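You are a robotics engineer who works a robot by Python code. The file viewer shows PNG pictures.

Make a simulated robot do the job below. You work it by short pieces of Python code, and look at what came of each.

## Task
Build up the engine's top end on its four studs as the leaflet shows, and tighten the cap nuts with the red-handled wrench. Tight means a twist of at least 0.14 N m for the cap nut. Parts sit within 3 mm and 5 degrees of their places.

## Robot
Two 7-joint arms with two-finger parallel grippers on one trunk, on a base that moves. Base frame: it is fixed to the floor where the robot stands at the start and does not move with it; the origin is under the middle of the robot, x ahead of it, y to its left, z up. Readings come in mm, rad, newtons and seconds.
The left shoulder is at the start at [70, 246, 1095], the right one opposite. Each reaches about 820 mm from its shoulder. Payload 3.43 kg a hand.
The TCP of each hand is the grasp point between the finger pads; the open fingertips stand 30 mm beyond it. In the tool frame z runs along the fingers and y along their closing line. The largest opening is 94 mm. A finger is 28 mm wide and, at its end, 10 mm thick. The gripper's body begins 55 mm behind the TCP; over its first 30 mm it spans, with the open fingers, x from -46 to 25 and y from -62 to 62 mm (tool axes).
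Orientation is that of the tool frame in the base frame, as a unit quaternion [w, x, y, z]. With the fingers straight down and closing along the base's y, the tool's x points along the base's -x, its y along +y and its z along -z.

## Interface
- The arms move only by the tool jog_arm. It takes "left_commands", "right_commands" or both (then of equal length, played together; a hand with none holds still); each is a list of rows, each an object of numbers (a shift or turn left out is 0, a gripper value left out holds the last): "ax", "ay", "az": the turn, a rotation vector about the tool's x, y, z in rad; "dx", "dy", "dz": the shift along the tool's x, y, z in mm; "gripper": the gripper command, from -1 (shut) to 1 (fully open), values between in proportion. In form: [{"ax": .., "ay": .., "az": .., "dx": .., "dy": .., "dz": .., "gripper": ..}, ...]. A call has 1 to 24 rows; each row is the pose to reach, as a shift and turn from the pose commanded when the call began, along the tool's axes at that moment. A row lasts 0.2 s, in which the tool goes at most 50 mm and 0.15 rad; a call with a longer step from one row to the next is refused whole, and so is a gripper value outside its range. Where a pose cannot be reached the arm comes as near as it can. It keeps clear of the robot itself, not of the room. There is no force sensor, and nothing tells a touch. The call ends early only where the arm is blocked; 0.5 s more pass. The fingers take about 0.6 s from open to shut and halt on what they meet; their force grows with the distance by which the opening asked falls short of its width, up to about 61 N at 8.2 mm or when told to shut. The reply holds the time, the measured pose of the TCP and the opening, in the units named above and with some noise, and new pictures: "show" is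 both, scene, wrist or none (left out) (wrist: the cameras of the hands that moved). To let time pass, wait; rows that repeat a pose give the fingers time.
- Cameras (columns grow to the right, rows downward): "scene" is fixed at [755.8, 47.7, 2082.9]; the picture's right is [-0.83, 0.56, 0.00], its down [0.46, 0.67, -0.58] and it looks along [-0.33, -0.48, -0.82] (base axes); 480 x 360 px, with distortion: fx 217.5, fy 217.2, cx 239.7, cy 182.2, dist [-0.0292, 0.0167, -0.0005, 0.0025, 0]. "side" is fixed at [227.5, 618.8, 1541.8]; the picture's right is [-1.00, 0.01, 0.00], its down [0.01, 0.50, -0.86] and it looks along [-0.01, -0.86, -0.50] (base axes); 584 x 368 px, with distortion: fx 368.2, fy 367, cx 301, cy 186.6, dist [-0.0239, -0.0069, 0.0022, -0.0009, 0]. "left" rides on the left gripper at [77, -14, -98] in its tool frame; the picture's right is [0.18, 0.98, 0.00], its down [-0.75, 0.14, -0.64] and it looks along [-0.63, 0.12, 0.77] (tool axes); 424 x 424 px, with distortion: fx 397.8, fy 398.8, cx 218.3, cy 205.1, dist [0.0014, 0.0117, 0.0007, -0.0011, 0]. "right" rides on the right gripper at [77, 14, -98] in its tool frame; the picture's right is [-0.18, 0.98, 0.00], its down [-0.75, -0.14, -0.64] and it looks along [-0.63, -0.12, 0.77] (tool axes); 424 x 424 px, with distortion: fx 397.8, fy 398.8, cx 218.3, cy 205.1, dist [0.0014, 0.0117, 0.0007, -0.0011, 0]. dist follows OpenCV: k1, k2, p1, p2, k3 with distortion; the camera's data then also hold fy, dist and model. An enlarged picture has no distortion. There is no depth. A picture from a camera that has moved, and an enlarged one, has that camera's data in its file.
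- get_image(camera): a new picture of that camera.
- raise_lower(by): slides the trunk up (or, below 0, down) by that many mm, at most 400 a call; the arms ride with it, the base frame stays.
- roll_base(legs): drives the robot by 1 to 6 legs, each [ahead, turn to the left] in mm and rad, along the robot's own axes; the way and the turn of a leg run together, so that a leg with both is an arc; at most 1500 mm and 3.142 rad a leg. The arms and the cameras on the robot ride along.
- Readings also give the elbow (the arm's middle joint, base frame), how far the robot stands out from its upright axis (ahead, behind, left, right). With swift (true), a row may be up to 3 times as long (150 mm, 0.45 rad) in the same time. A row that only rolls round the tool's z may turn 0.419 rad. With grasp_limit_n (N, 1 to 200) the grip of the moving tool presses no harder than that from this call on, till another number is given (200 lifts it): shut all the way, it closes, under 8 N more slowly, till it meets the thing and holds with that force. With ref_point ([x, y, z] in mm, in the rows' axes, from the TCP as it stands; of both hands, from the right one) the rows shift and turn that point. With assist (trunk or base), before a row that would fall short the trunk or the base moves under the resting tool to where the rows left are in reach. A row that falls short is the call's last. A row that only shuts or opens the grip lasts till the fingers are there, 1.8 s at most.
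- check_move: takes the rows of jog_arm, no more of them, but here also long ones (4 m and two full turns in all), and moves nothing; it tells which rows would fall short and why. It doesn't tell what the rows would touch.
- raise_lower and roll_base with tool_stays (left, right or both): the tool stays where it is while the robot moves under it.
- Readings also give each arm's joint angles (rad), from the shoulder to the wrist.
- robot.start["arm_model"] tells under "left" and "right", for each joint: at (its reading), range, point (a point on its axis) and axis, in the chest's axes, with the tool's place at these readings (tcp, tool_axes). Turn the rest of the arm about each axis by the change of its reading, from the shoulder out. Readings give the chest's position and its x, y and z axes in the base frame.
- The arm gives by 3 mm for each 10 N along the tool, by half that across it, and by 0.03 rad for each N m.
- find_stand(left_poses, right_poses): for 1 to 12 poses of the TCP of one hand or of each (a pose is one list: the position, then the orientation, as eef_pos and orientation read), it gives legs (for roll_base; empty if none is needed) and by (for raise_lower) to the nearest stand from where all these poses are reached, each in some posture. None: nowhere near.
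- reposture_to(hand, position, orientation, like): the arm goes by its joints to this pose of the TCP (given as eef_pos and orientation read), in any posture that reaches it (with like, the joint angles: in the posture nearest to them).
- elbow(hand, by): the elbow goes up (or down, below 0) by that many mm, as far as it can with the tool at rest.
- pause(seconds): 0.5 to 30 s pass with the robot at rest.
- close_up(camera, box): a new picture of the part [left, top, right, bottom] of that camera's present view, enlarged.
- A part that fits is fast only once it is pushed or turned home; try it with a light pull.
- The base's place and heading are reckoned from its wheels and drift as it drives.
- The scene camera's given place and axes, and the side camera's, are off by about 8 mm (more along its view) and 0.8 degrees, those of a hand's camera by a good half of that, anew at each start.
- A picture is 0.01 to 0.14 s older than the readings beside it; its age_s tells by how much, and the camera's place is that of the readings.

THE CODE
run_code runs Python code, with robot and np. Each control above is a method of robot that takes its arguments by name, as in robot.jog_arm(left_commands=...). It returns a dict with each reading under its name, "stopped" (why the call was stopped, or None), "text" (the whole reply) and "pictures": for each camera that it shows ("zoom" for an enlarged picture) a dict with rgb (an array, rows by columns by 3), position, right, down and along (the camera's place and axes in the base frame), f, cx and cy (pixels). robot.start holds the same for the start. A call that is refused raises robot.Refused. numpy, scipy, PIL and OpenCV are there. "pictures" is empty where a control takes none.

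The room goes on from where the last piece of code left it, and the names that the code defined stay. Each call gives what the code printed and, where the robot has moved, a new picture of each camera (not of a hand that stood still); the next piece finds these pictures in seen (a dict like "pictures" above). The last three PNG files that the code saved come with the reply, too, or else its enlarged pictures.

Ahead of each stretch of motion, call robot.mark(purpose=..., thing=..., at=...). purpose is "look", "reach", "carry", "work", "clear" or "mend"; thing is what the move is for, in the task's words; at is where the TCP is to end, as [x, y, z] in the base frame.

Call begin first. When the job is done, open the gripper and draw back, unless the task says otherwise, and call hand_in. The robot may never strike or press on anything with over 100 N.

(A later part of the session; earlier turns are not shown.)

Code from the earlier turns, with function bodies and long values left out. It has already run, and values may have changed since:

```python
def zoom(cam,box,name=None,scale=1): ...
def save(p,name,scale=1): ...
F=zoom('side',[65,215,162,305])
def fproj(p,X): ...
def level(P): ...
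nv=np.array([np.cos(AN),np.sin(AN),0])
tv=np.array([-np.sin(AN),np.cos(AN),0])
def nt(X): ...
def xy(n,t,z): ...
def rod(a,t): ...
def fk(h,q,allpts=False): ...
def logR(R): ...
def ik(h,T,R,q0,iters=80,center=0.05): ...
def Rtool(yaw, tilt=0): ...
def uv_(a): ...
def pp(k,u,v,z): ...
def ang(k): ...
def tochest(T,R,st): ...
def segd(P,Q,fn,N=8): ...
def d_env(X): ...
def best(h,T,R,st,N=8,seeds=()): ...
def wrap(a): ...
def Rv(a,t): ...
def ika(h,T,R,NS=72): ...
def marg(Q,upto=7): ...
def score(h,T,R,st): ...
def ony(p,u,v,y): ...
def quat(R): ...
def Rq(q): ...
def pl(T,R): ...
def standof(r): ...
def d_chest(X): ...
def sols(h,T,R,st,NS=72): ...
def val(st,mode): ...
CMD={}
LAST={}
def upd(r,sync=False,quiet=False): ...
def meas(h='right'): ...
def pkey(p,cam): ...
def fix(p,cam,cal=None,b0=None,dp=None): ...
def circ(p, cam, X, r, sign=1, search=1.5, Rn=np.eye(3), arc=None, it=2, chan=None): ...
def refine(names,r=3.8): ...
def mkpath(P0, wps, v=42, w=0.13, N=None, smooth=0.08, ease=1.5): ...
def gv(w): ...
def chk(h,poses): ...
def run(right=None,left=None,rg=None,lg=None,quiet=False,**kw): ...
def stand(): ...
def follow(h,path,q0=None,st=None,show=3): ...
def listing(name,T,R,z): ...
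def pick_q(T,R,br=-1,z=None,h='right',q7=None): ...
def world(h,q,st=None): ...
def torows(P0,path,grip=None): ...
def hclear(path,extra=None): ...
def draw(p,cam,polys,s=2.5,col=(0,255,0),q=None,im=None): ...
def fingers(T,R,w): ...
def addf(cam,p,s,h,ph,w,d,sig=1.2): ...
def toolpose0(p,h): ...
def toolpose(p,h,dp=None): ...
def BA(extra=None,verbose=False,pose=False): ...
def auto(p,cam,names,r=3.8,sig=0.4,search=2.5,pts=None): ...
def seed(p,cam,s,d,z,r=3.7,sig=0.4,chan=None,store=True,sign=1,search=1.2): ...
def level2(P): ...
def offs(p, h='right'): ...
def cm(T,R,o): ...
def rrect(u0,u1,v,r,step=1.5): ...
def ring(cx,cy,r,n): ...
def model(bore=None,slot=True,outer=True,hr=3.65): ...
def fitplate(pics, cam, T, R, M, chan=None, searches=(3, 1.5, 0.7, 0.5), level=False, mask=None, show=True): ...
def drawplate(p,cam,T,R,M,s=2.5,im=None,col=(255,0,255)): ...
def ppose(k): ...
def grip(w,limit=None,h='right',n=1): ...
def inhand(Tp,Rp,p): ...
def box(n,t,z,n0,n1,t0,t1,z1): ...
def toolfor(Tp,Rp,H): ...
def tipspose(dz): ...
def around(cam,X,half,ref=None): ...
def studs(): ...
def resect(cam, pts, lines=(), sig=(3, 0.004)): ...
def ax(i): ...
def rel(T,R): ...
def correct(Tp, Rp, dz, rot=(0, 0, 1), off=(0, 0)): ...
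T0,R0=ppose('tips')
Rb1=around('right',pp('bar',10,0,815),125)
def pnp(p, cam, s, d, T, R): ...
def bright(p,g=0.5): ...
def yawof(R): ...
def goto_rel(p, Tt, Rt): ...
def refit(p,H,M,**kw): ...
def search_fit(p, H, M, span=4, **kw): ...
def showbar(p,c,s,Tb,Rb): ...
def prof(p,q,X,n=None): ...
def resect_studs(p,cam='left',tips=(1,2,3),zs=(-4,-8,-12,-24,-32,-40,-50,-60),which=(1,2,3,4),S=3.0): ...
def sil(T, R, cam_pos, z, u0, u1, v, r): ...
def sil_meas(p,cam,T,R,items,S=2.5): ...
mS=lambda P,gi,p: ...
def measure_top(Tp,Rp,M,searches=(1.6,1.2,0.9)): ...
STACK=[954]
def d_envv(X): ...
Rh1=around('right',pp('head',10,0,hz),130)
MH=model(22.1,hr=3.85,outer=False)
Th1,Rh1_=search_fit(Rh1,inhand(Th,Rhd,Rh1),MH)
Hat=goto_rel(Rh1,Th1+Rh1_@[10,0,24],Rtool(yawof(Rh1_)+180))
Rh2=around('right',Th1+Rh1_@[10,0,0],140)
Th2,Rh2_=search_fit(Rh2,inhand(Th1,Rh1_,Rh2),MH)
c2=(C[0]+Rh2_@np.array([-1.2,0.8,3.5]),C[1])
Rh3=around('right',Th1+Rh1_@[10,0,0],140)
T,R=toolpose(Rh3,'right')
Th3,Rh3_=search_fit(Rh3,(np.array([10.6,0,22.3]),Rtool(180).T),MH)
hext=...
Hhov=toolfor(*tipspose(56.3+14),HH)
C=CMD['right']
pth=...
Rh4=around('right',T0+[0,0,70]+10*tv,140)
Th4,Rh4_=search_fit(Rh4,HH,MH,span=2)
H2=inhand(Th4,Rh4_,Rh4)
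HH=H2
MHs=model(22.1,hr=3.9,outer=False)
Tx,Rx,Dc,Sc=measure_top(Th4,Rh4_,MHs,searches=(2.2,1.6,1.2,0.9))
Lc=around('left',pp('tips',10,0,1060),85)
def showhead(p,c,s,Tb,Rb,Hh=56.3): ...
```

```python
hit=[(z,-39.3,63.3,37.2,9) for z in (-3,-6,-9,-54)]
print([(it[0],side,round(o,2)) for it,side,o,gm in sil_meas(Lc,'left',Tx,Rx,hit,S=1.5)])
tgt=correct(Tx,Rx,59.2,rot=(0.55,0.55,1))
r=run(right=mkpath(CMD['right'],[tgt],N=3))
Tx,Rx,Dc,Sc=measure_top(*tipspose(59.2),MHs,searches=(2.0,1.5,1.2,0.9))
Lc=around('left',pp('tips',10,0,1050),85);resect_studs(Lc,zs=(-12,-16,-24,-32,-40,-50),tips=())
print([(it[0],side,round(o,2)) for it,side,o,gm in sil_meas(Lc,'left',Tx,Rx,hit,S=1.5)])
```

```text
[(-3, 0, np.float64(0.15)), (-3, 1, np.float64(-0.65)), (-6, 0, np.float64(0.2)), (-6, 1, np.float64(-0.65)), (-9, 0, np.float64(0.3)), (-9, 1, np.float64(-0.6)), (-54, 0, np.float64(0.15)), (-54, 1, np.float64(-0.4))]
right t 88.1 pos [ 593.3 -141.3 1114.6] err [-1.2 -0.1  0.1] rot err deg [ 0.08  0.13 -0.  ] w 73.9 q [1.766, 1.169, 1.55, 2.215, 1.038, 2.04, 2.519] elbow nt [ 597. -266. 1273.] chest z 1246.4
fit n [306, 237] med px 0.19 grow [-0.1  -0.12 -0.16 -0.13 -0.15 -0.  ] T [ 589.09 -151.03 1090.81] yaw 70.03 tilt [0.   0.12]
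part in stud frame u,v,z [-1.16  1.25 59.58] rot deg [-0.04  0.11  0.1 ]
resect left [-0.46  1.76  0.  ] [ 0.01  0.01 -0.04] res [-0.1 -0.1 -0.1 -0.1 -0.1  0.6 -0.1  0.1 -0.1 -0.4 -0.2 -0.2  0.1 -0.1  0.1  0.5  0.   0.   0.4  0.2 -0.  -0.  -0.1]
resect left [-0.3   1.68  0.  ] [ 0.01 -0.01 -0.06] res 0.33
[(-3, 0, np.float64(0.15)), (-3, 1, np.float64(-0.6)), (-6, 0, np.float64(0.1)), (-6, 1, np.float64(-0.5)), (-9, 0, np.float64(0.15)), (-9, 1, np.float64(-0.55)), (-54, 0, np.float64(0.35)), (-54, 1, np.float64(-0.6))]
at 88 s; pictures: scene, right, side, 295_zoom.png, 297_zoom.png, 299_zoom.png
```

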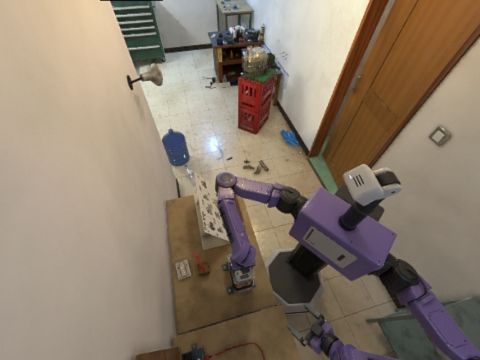

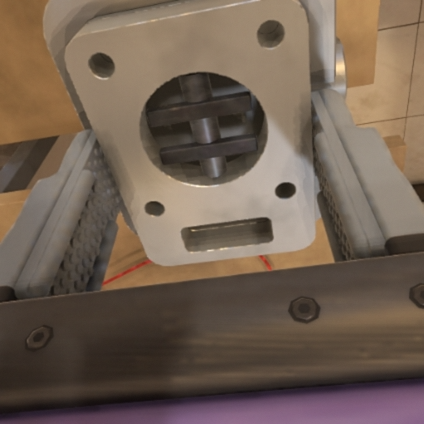

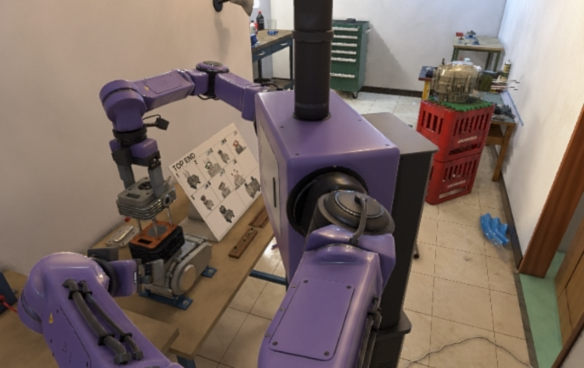

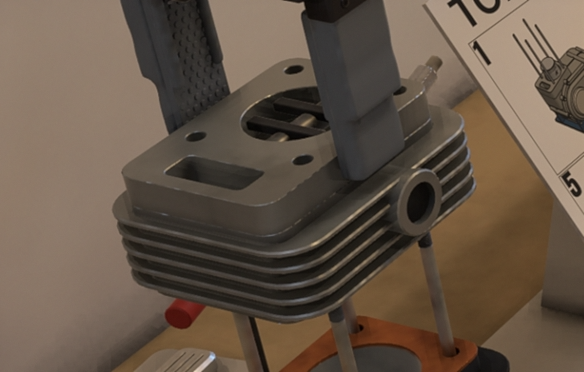

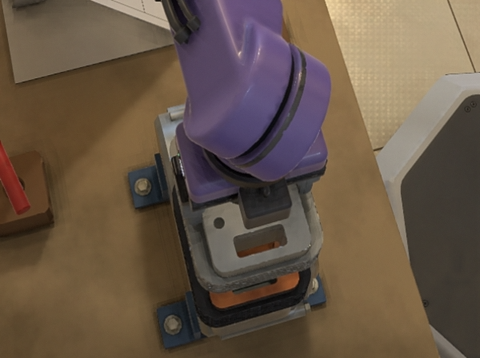

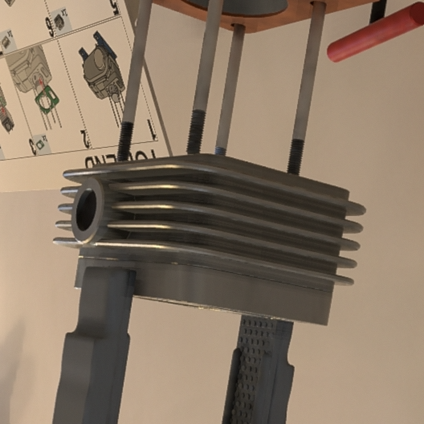

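```python
C=CMD['right'];d=R0@np.array([1.05,-1.05,0])
r=run(right=[(C[0]+d-[0,0,z],C[1]) for z in (0.3,1.5,3.5,6,10,14)])
Tx,Rx,Dc,Sc=measure_top(*tipspose(45.6),MHs,searches=(2.0,1.5,1.2,0.9))
Rh5=around('right',Tx+10*tv,140)
Th5,Rh5_=search_fit(Rh5,HH,MH,span=1.2);H2=inhand(Th5,Rh5_,Rh5);print(H2[0]-HH[0],np.degrees(logR(H2[1]@HH[1].T)))
save(showhead(Dc,'side',2,Tx,Rx),'b.png')
```

```text
right t 89.6 pos [ 596.2 -140.6 1102.6] err [ 0.4 -0.   2.1] rot err deg [ 0.08  0.13 -0.  ] w 73.9 q [1.738, 1.164, 1.536, 2.213, 1.028, 2.004, 2.538] elbow nt [ 599. -264. 1268.] chest z 1246.4
fit n [298, 236] med px 0.21 grow [-0.03 -0.14 -0.15 -0.08 -0.14  0.02] T [ 591.5  -149.71 1077.49] yaw 70.03 tilt [0.   0.16]
part in stud frame u,v,z [ 0.91 -0.56 46.26] rot deg [-0.05  0.15  0.1 ]
fit n [324] med px 0.21 grow [ 0.19  0.04  0.08  0.04 -0.08 -0.01] T [ 591.3  -149.15 1077.58] yaw 70.04 tilt [0.08 0.  ]
[ 0.03  -0.006 -0.112] [-0.05   0.044  0.024]
at 90 s; pictures: scene, right, side, b.png
```

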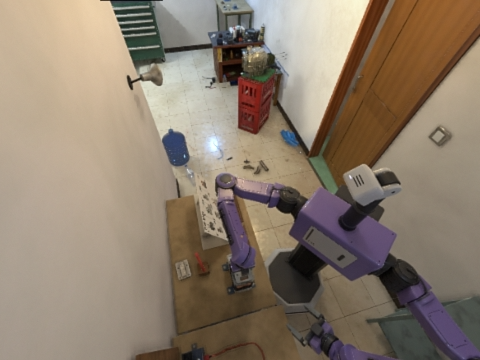

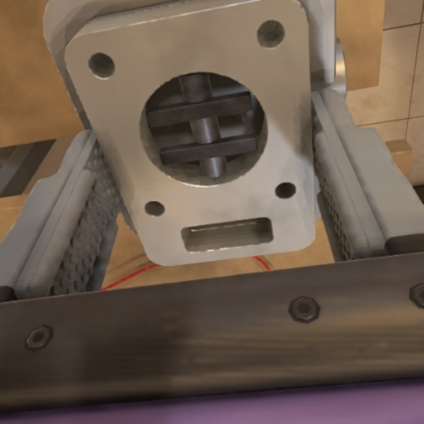

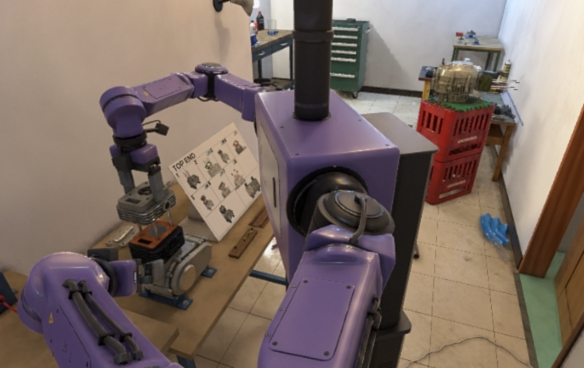

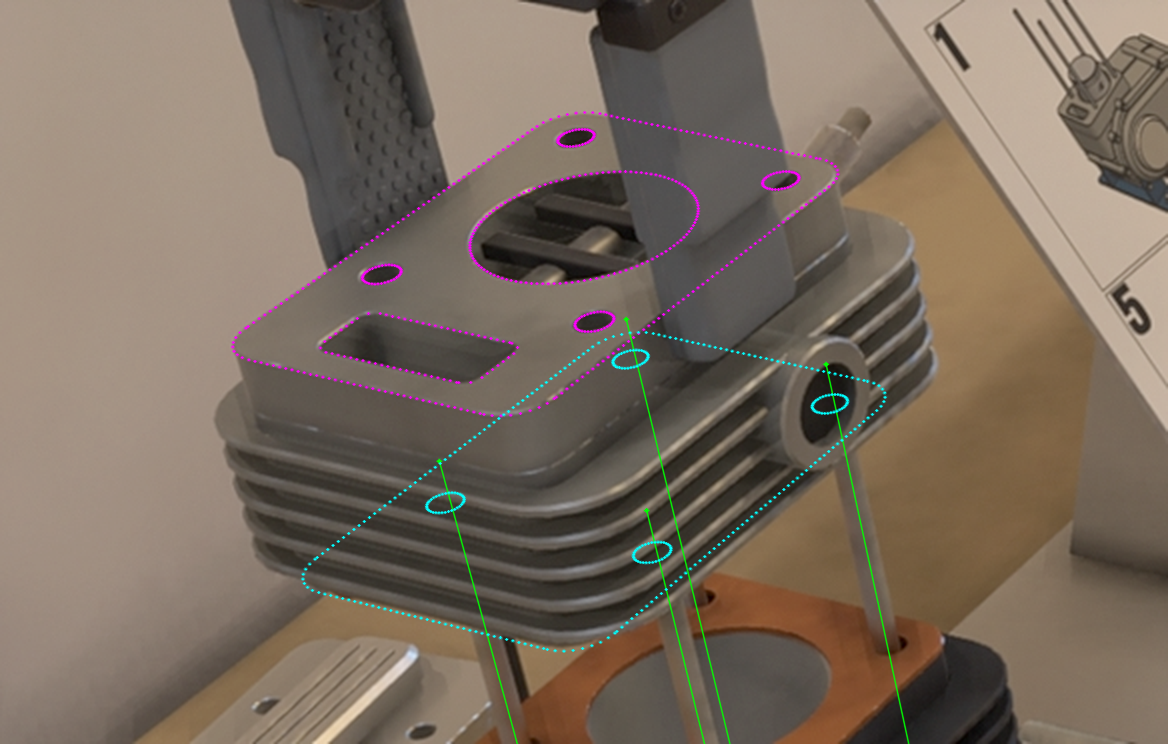

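```python
C=CMD['right'];d=R0@np.array([-0.5,0.35,0])
pth=mkpath((C[0]+d,C[1]),[(C[0]+d-[0,0,66.3],C[1])],v=11,ease=2.5)
r=run(right=pth)
Tx,Rx,Dc,Sc=measure_top(*tipspose(-19.7),MHs,searches=(2.0,1.5,1.2,0.9))
Lc=around('left',pp('tips',10,0,985),85);save(bright(Lc,0.75),'a.png',2.5)
save(bright(Dc,0.8),'b.png',2)
```

```text
right t 91.6 pos [ 594.8 -142.  1034.3] err [-0.5 -1.1  0.1] rot err deg [0.02 0.23 0.09] w 73.9 q [1.611, 1.176, 1.463, 2.224, 0.96, 1.831, 2.623] elbow nt [ 597. -263. 1250.] chest z 1246.4
fit n [294, 219] med px 0.17 grow [ 0.03 -0.16 -0.06 -0.02 -0.17 -0.05] T [ 591.07 -151.53 1011.61] yaw 70.04 tilt [0. 0.]
part in stud frame u,v,z [ -0.95  -0.79 -19.62] rot deg [0.   0.   0.11]
at 92 s; pictures: scene, right, side, a.png, b.png
```

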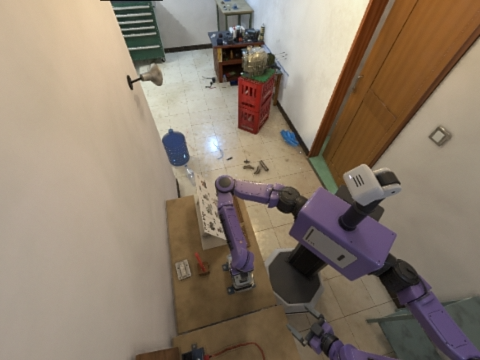

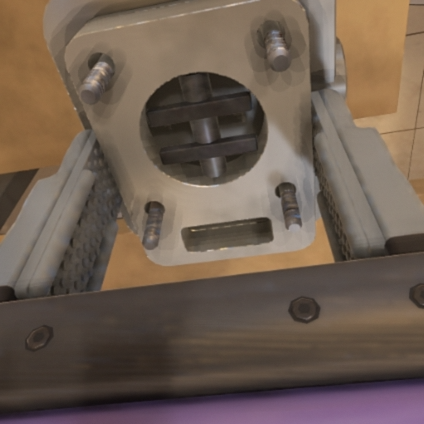

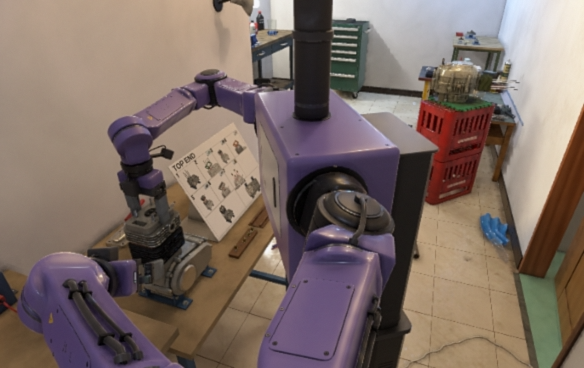

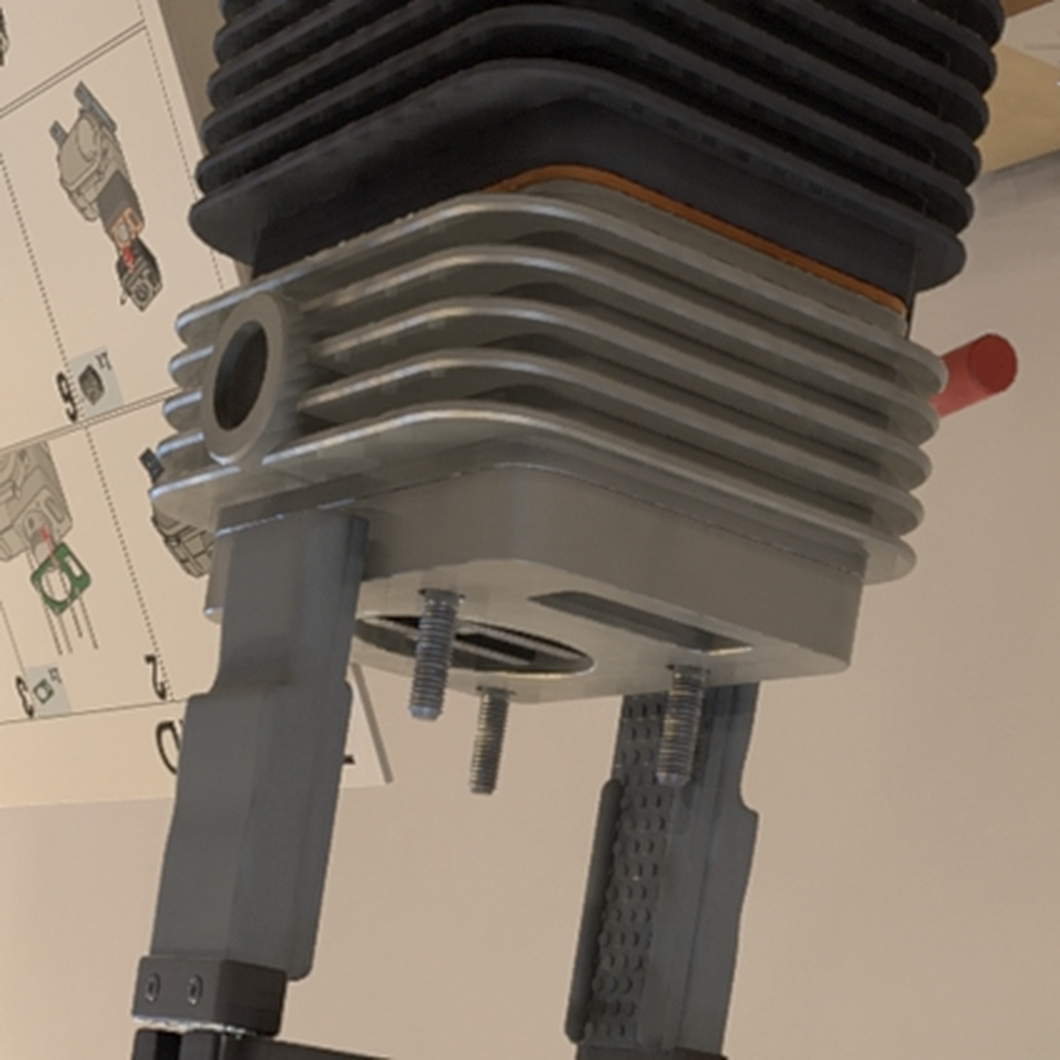

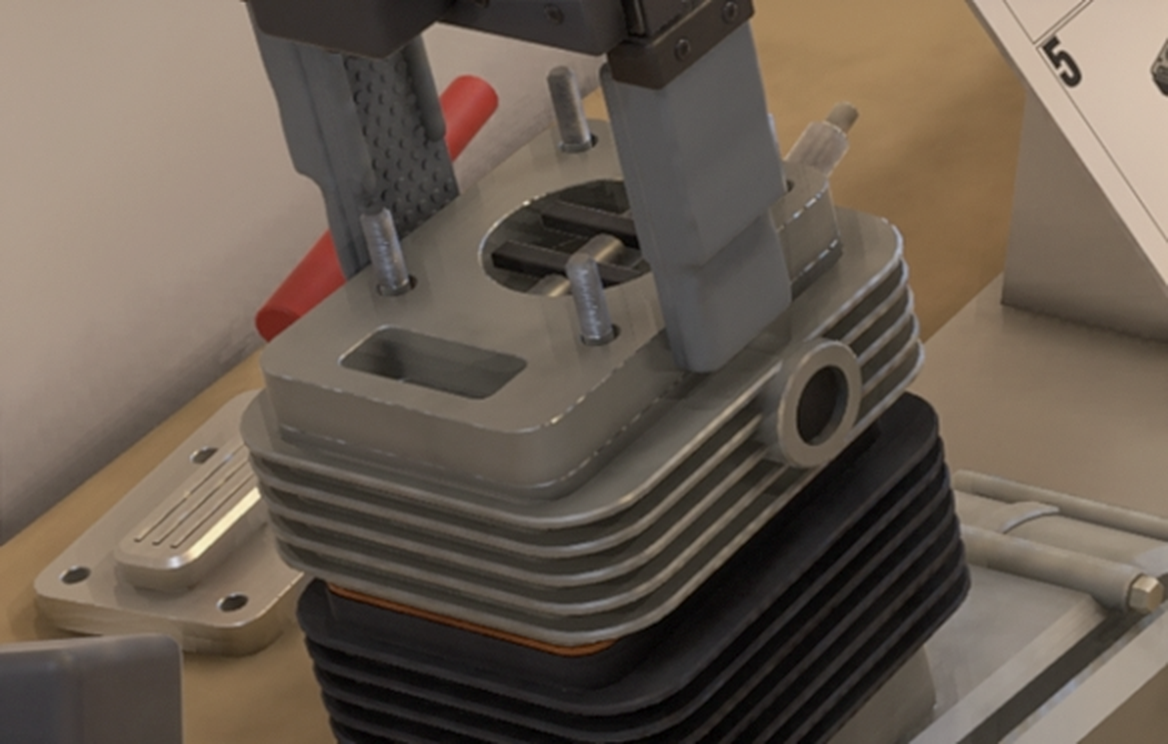

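```python
robot.mark(purpose='clear',thing='cylinder head',at=(CMD['right'][0]+[0,0,60]).tolist())
r=grip(94)
Tx,Rx,Dc,Sc=measure_top(*tipspose(-19.7),MHs,searches=(2.0,1.5,1.2,0.9));STACK[0]=1012
Tc,Rc=ppose('cov');cz=Tc[2]
Ec=around('scene',Tc,30)
outs=[]
for p,c,s in ((F,'side',3),(Ec,'scene',3),(Rb1,'right',2.5)):
    im=drawplate(p,c,Tc,Rc,model(None,slot=False),s)
    im=drawplate(p,c,Tc,Rc,[('r',)+rrect(-31,55,14,9)],s,im=im,col=(0,255,0))
    im=drawplate(p,c,Tc+[0,0,10],Rc,[('r',)+rrect(-29,53,12,7)],s,im=im,col=(0,255,255))
    u,v=(fproj(fix(p,c),Tc+Rc@[10,0,0])[0]*s).astype(int);im=np.pad(im,((300,300),(300,300),(0,0)));outs.append(im[v+60:v+540,u+60:u+540])
save(np.hstack(outs),'a.png')
for z in (1110,1140,1165):
    Q,m,c,EL=sols('right',pp('cov',12,0,cz+1+34),Rtool(ang('cov')),stand()[:3]+(z,),24)
    ok=(Q[:,5]>0)&(m>0.1);print(z,[(Q[i,3].round(2),nt(EL[i]).round().tolist(),c[i].round()) for i in np.nonzero(ok)[0]])
```

```text
right t 92.3 pos [ 595.  -141.8 1034.4] err [-0.3 -0.9  0.2] rot err deg [0.18 0.2  0.09] w 93.9 q [1.611, 1.175, 1.461, 2.222, 0.962, 1.827, 2.623] elbow nt [ 597. -263. 1250.] chest z 1247.5
fit n [283, 214] med px 0.23 grow [ 0.06  0.    2.47  0.03 -0.18 -0.1 ] T [ 591.06 -151.24 1011.67] yaw 69.95 tilt [0.01 0.  ]
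part in stud frame u,v,z [ -0.68  -0.67 -19.56] rot deg [0.   0.   0.02]
1110 [(np.float64(0.87), [618.0, -39.0, 1120.0], np.float64(40.0)), (np.float64(0.87), [630.0, -139.0, 1142.0], np.float64(40.0)), (np.float64(0.87), [629.0, -164.0, 1131.0], np.float64(40.0)), (np.float64(0.87), [626.0, -185.0, 1114.0], np.float64(27.0)), (np.float64(0.87), [622.0, -200.0, 1092.0], np.float64(15.0)), (np.float64(0.87), [617.0, -210.0, 1068.0], np.float64(4.0)), (np.float64(0.87), [611.0, -213.0, 1042.0], np.float64(-4.0)), (np.float64(0.87), [604.0, -208.0, 1016.0], np.float64(-7.0)), (np.float64(0.87), [581.0, -55.0, 962.0], np.float64(15.0)), (np.float64(0.87), [584.0, -35.0, 978.0], np.float64(-5.0)), (np.float64(0.87), [588.0, -19.0, 1000.0], np.float64(-21.0)), (np.float64(0.87), [593.0, -9.0, 1025.0], np.float64(-27.0)), (np.float64(0.87), [599.0, -7.0, 1051.0], np.float64(-14.0)), (np.float64(0.87), [606.0, -11.0, 1077.0], np.float64(7.0)), (np.float64(0.87), [612.0, -22.0, 1100.0], np.float64(33.0))]
1140 [(np.float64(0.79), [621.0, -49.0, 1129.0], np.float64(40.0)), (np.float64(0.79), [632.0, -115.0, 1150.0], np.float64(40.0)), (np.float64(0.79), [632.0, -139.0, 1145.0], np.float64(40.0)), (np.float64(0.79), [630.0, -160.0, 1134.0], np.float64(40.0)), (np.float64(0.79), [627.0, -178.0, 1119.0], np.float64(31.0)), (np.float64(0.79), [622.0, -191.0, 1100.0], np.float64(20.0)), (np.float64(0.79), [616.0, -199.0, 1078.0], np.float64(10.0)), (np.float64(0.79), [609.0, -201.0, 1055.0], np.float64(3.0)), (np.float64(0.79), [603.0, -196.0, 1033.0], np.float64(1.0)), (np.float64(0.79), [581.0, -59.0, 990.0], np.float64(19.0)), (np.float64(0.79), [584.0, -41.0, 1005.0], np.float64(1.0)), (np.float64(0.79), [589.0, -28.0, 1025.0], np.float64(-10.0)), (np.float64(0.79), [595.0, -20.0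, 1046.0], np.float64(-4.0)), (np.float64(0.79), [602.0, -18.0, 1069.0], np.float64(7.0)), (np.float64(0.79), [609.0, -23.0, 1092.0], np.float64(27.0)), (np.float64(0.79), [615.0, -33.0, 1112.0], np.float64(40.0))]
1165 [(np.float64(0.7), [622.0, -60.0, 1134.0], np.float64(40.0)), (np.float64(0.7), [631.0, -117.0, 1149.0], np.float64(40.0)), (np.float64(0.7), [631.0, -137.0, 1145.0], np.float64(40.0)), (np.float64(0.7), [629.0, -155.0, 1135.0], np.float64(40.0)), (np.float64(0.7), [626.0, -170.0, 1122.0], np.float64(35.0)), (np.float64(0.7), [621.0, -181.0, 1105.0], np.float64(25.0)), (np.float64(0.7), [615.0, -187.0, 1087.0], np.float64(16.0)), (np.float64(0.7), [608.0, -187.0, 1067.0], np.float64(10.0)), (np.float64(0.7), [602.0, -183.0, 1048.0], np.float64(8.0)), (np.float64(0.7), [581.0, -82.0, 1006.0], np.float64(37.0)), (np.float64(0.7), [583.0, -64.0, 1016.0], np.float64(25.0)), (np.float64(0.7), [587.0, -49.0, 1029.0], np.float64(12.0)), (np.float64(0.7), [591.0, -39.0, 1046.0], np.float64(9.0)), (np.float64(0.7), [597.0, -33.0, 1064.0], np.float64(16.0)), (np.float64(0.7), [604.0, -32.0, 1084.0], np.float64(27.0)), (np.float64(0.7), [610.0, -36.0, 1103.0], np.float64(40.0)), (np.float64(0.7), [617.0, -46.0, 1120.0], np.float64(40.0))]
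at 92 s; pictures: scene, right, side, a.png
```

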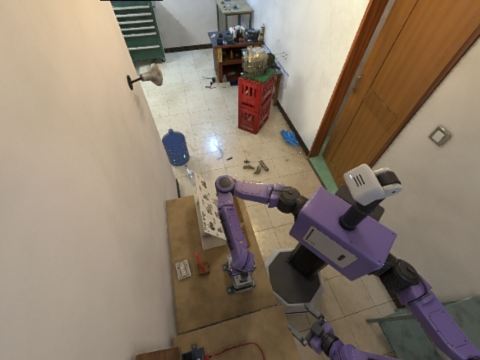

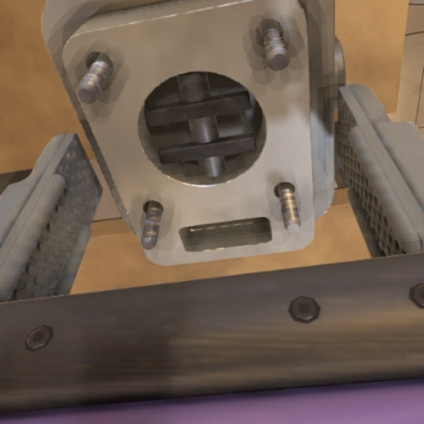

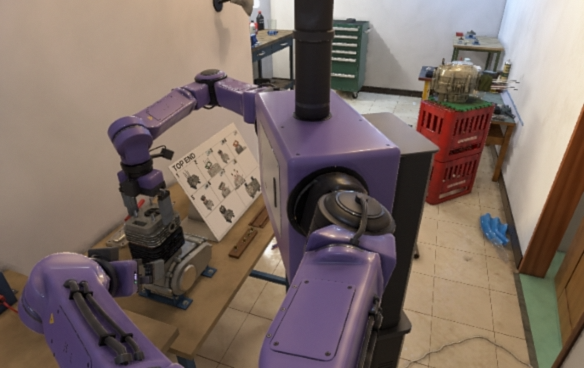

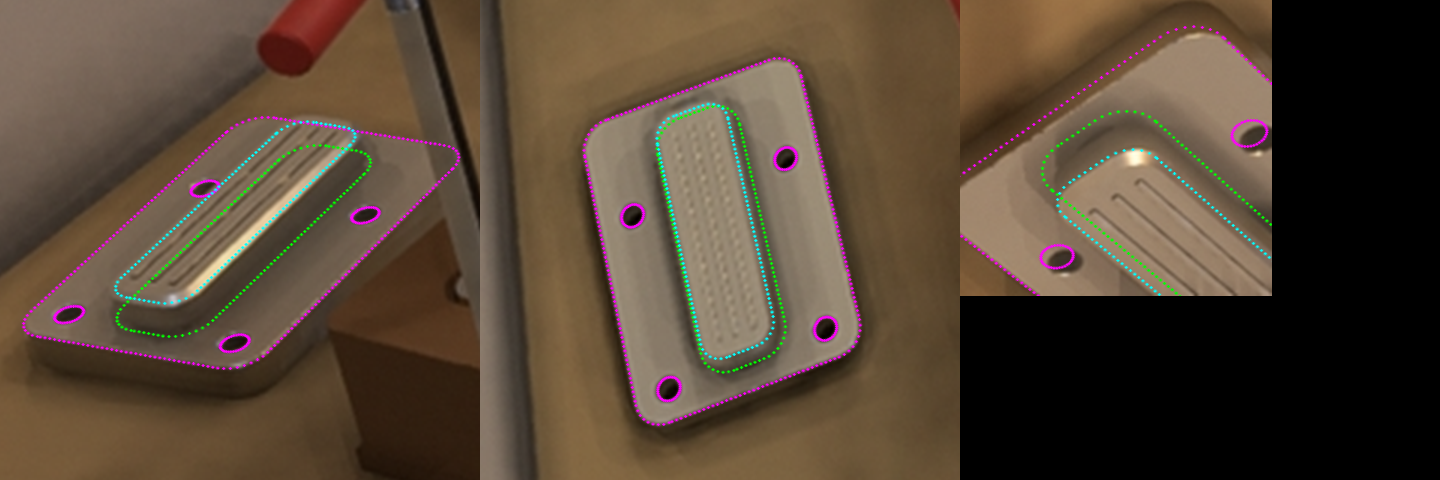

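```python
C=CMD['right'];Rcv=Rtool(ang('cov'))
Cpre=(pp('cov',7,0,cz+36+60+78),Rcv)
pth=mkpath(C,[(C[0]+[0,0,65],C[1]),(xy(760,10,1095),Rtool(-107)),(xy(890,-75,1020),Rcv),Cpre],v=40,ease=2);print(len(pth),hclear(pth));q=follow('right',pth,show=4)
t=chk('right',pth);print(t)
robot.mark(purpose='reach',thing='head cover',at=pp('cov',7,0,cz+36).tolist())
if t.startswith('every'):
    r=run(right=pth,rg=[None]*4+[gv(46)]*(len(pth)-4))
    def armclear():
        T,R,pts=world('right',np.array(LAST['right_joint angles']));s=np.linspace(0,1,40)[:,None]
        return d_envv(pts[3]+(pts[5]-pts[3])*s).min(),d_envv(pts[3]+(pts[5]-pts[3])*s[:30]).min(),nt(pts[3]).round()
    print(armclear())
    s2=stand()[:3]+(stand()[3]-78,)
    follow('right',[(Cpre[0]-[0,0,78+z],Rcv) for z in (0,20,40,60)],st=s2,show=1)
```

```text
15 [  6.  26.  33.  36.  36.  47.  67.  85. 110.  80.  54.  36.  26.  19.  16.]
0 [1.61 1.17 1.49 2.22 0.96 1.86 2.61] m 0.29 c 163 dq 0.03 elbow [ 598. -263. 1250.]
4 [1.72 1.24 1.52 2.   0.99 2.   2.22] m 0.51 c 193 dq 0.13 elbow [ 588. -281. 1264.]
8 [1.69 1.22 1.43 1.54 1.02 1.87 1.8 ] m 0.97 c 133 dq 0.12 elbow [ 591. -275. 1259.]
12 [1.45 1.04 1.43 1.01 1.17 1.59 1.55] m 0.98 c 50 dq 0.11 elbow [ 613. -228. 1223.]
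14 [1.36 0.96 1.45 0.87 1.23 1.51 1.51] m 0.84 c 41 dq 0.04 elbow [ 617. -209. 1205.]
every row is in reach
right t 96.3 pos [ 830.4 -390.2  919.8] err [ 0.1  1.9 -0.4] rot err deg [-0.16  0.02 -0.07] w 46.3 q [1.424, 0.963, 1.36, 0.885, 1.279, 1.501, 1.525] elbow nt [ 618. -209. 1209.] chest z 1241.1
(np.float64(81.53685019312229), np.float64(157.3842546636331), array([ 618., -209., 1207.]))
0 [1.43 0.96 1.36 0.88 1.29 1.5  1.52] m 0.84 c 41 dq 0.01 elbow [ 618. -209. 1129.]
1 [1.38 0.93 1.37 0.83 1.31 1.46 1.51] m 0.80 c 40 dq 0.05 elbow [ 619. -202. 1119.]
2 [1.33 0.9  1.39 0.78 1.33 1.42 1.5 ] m 0.74 c 30 dq 0.06 elbow [ 619. -193. 1109.]
3 [1.28 0.86 1.41 0.7  1.35 1.39 1.49] m 0.67 c 23 dq 0.07 elbow [ 619. -183. 1097.]
at 96 s; pictures: scene, right, side
```

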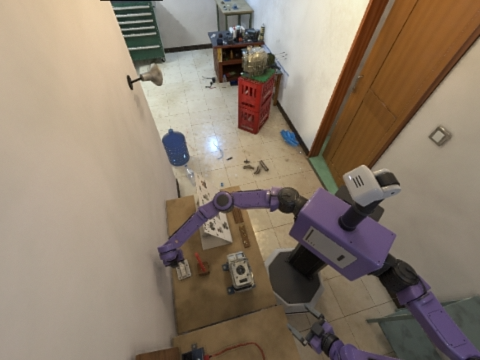

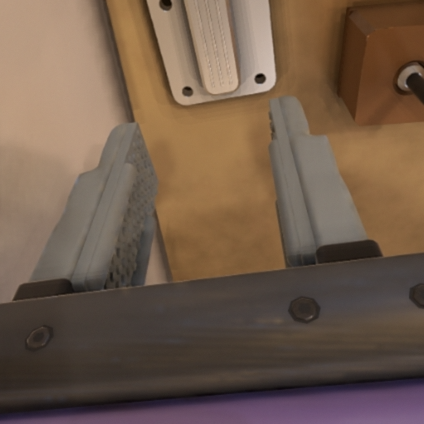

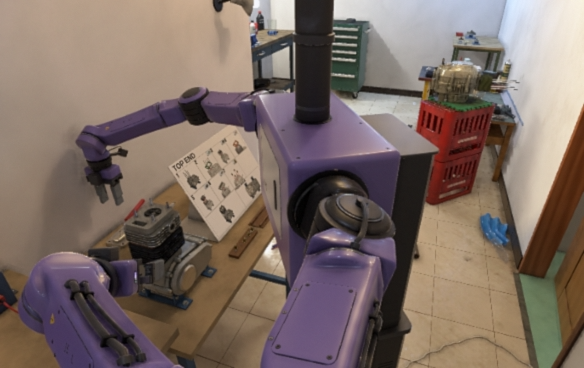

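```python
def trunk(by,**kw):
    z0=LAST['chest position'][2];r=robot.raise_lower(by=by,**kw);upd(r,False,True)
    for h in ('left','right'):
        if kw.get('tool_stays') not in (h,'both'): CMD[h]=(CMD[h][0]+[0,0,by],CMD[h][1])
        print(h,meas(h)[0],(meas(h)[0]-CMD[h][0]).round(1))
    print('chest',z0,r['chest position'][2],r['stopped']);return r
r=trunk(-72);print(armclear())
Rc1=around('right',Tc+Rc@[10,0,0],125)
MC=model(None,slot=False,hr=3.85)
Tc1,Rc1_=search_fit(Rc1,inhand(Tc,Rc,Rc1),MC);print(Tc1-Tc)
im=drawplate(Rc1,'right',Tc1,Rc1_,MC,col=(0,255,255));im=drawplate(Rc1,'right',Tc1,Rc1_,[('r',)+rrect(-30,54,13,8)],im=im,col=(0,255,0));im=drawplate(Rc1,'right',Tc1+[0,0,12],Rc1_,[('r',)+rrect(-28,52,11,6)],im=im);save(im,'a.png')
save(zoom('side',[60,90,260,216]),'b.png',2)
```

```text
left [ 517.5  156.5 1034. ] [ 0.4 -1.1  1. ]
right [ 831.1 -391.3  849.9] [0.8 0.8 1.7]
chest 1241.1 1173.2 None
(np.float64(82.22261095172883), np.float64(96.79358746682576), array([ 616., -208., 1135.]))
fit n [276] med px 0.08 grow [-0.01  0.01  0.05 -0.   -0.14] T [ 831.06 -384.49  746.97] yaw -104.13 tilt [-0.05  0.27]
[-0.949  0.8    0.779]
at 98 s; pictures: scene, right, left, side, a.png, b.png
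```

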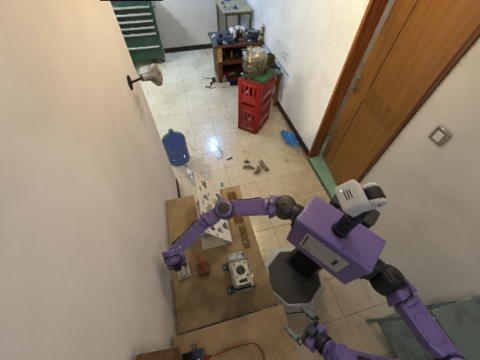

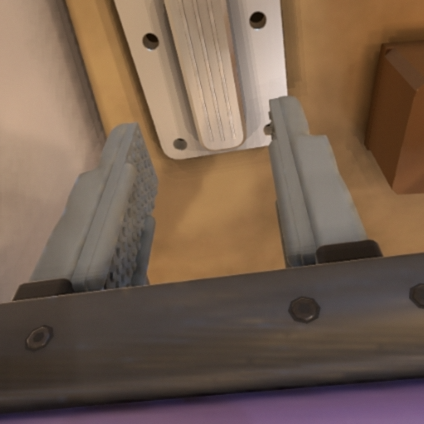

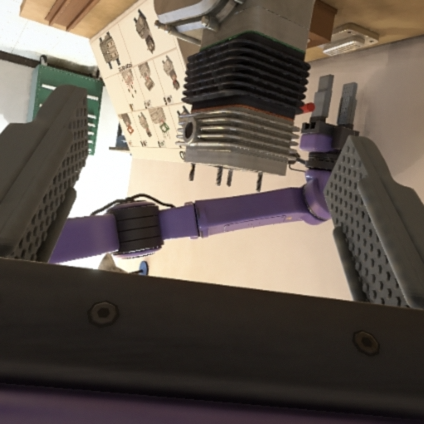

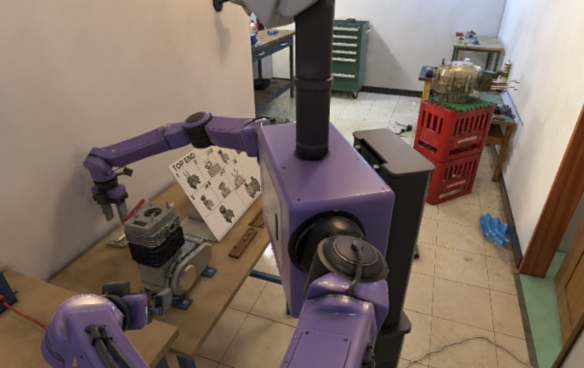

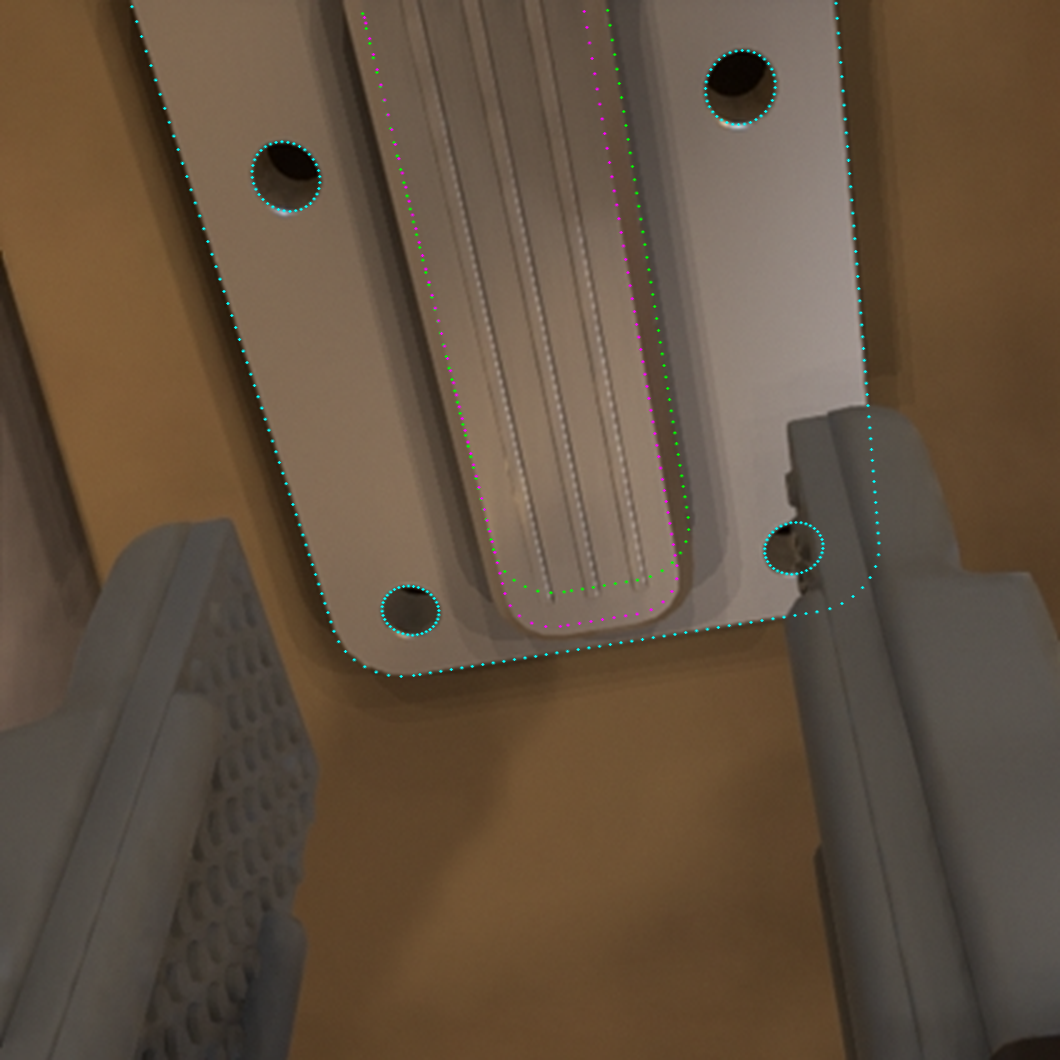

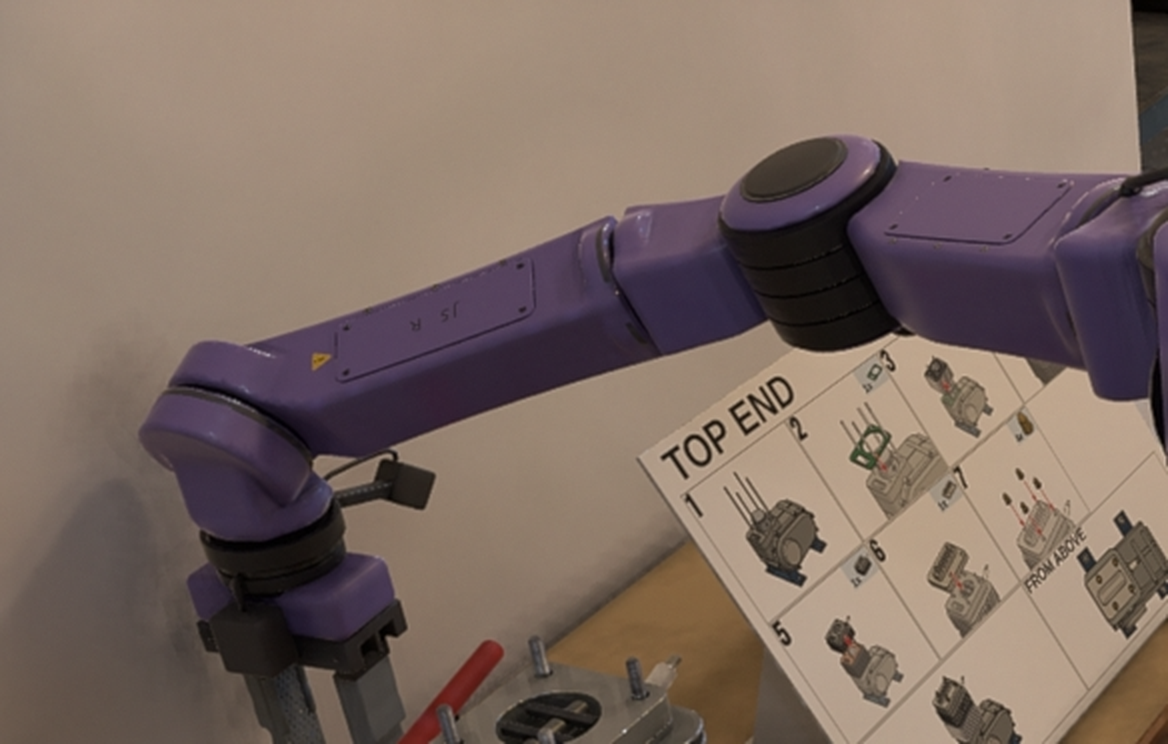

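```python
Cat=goto_rel(Rc1,Tc1+Rc1_@[7,0,38.5],Rtool(yawof(Rc1_)))
pth=mkpath(CMD['right'],[Cat],v=16,ease=2);t=chk('right',pth);print(t)
if t.startswith('every'): r=run(right=pth)
print(armclear())
Rc2=around('right',Tc1+Rc1_@[10,0,0],145);T,R=toolpose(Rc2,'right')
Tc2,Rc2_=search_fit(Rc2,inhand(Tc1,Rc1_,Rc2),MC)
print('TCP in part',Rc2_.T@(T-Tc2),np.degrees(logR(Rc2_.T@R@Rtool(0).T)))
save(drawplate(Rc2,'right',Tc2,Rc2_,MC,col=(0,255,255)),'a.png')
```

```text
every row is in reach
right t 99.4 pos [ 830.4 -393.9  787.4] err [ 0.1 -1.5  1.4] rot err deg [-0.17  0.08 -0.12] w 46.3 q [1.255, 0.85, 1.438, 0.689, 1.33, 1.391, 1.48] elbow nt [ 615. -181. 1102.] chest z 1173.2
(np.float64(64.77438462671404), np.float64(64.77438462671404), array([ 617., -181., 1103.]))
fit n [253] med px 0.13 grow [ 0.01 -0.01  0.05  0.14 -0.2 ] T [ 831.5  -385.27  746.98] yaw -104.04 tilt [-0.11  0.21]
TCP in part [ 8.58   0.235 39.796] [-0.091  0.091 -0.122]
at 99 s; pictures: scene, right, side, a.png
```

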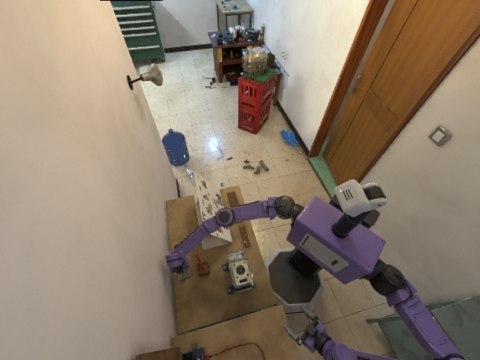

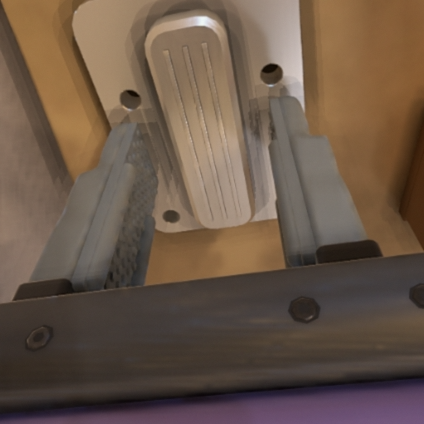

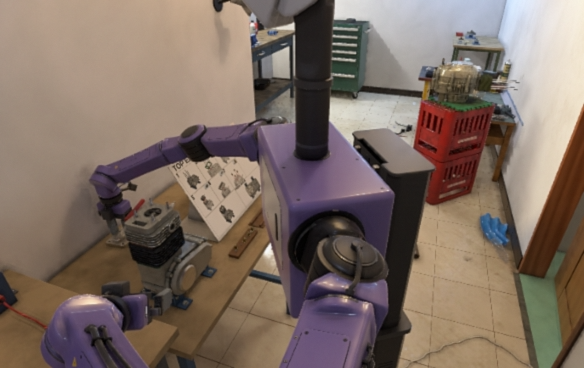

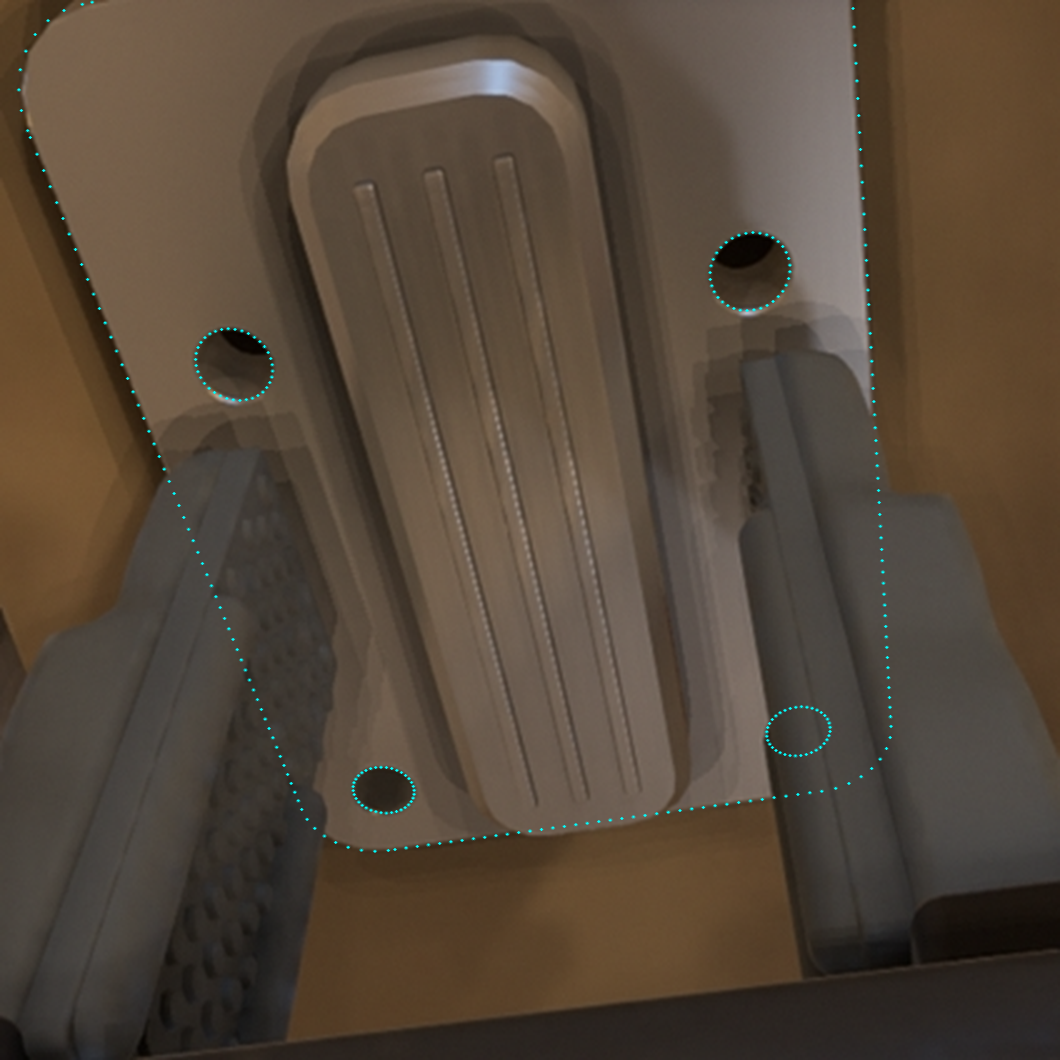

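```python
C=CMD['right'];c2=(C[0]+Rc2_@np.array([-1.3,-0.2,-3.2]),C[1])
r=run(right=[c2,c2,c2],rg=[None,None,-1],grasp_limit_n=50)
Rc3=around('right',Tc1+Rc1_@[10,0,0],145);T,R=toolpose(Rc3,'right')
Tc3,Rc3_=search_fit(Rc3,(np.array([-7.2,0,36.5]),Rtool(0).T),MC)
print('TCP in part',Rc3_.T@(T-Tc3),np.degrees(logR(Rc3_.T@R@Rtool(0).T)))
save(drawplate(Rc3,'right',Tc3,Rc3_,MC,col=(0,255,255)),'a.png')
CH=inhand(Tc3,Rc3_,Rc3);cext=CH[0]+np.array([[u,v,-12] for u in(-39,12,63) for v in(-37,0,37)])@CH[1].T
Chov=toolfor(*tipspose(12+13),CH);C=CMD['right']
pth=mkpath(C,[(C[0]+[0,0,60]-8*nv,C[1]),(xy(880,-70,985),Rtool(-80)),(xy(790,0,1100),Rtool(-20)),(xy(680,55,1130),Rtool(35)),(Chov[0]+[0,0,28],Rtool(64)),Chov],v=44,w=0.147,ease=1.3);print(len(pth),hclear(pth,cext),chk('right',pth[:24]))
```

```text
right t 101.1 pos [ 831.3 -390.5  784.6] err [0.9 0.6 1.8] rot err deg [-0.15  0.24 -0.12] w 25.3 q [1.244, 0.831, 1.442, 0.66, 1.339, 1.388, 1.468] elbow nt [ 619. -177. 1101.] chest z 1173.2
fit n [217] med px 0.12 grow [ 0.03  0.03  0.23 -0.05 -0.24] T [ 832.42 -386.19  747.53] yaw -104.17 tilt [-0.06  0.19]
TCP in part [ 6.328  0.22  34.832] [-0.36   0.199  0.052]
24 [ 15.   8.  10.   2.  13.  40.  58.  74.  81.  85.  91. 100.  88.  74.  64.  53.  47.  47.  50.  49.  46.  41.  24.  13.] every row is in reach
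at 101 s; pictures: scene, right, side, a.png
```

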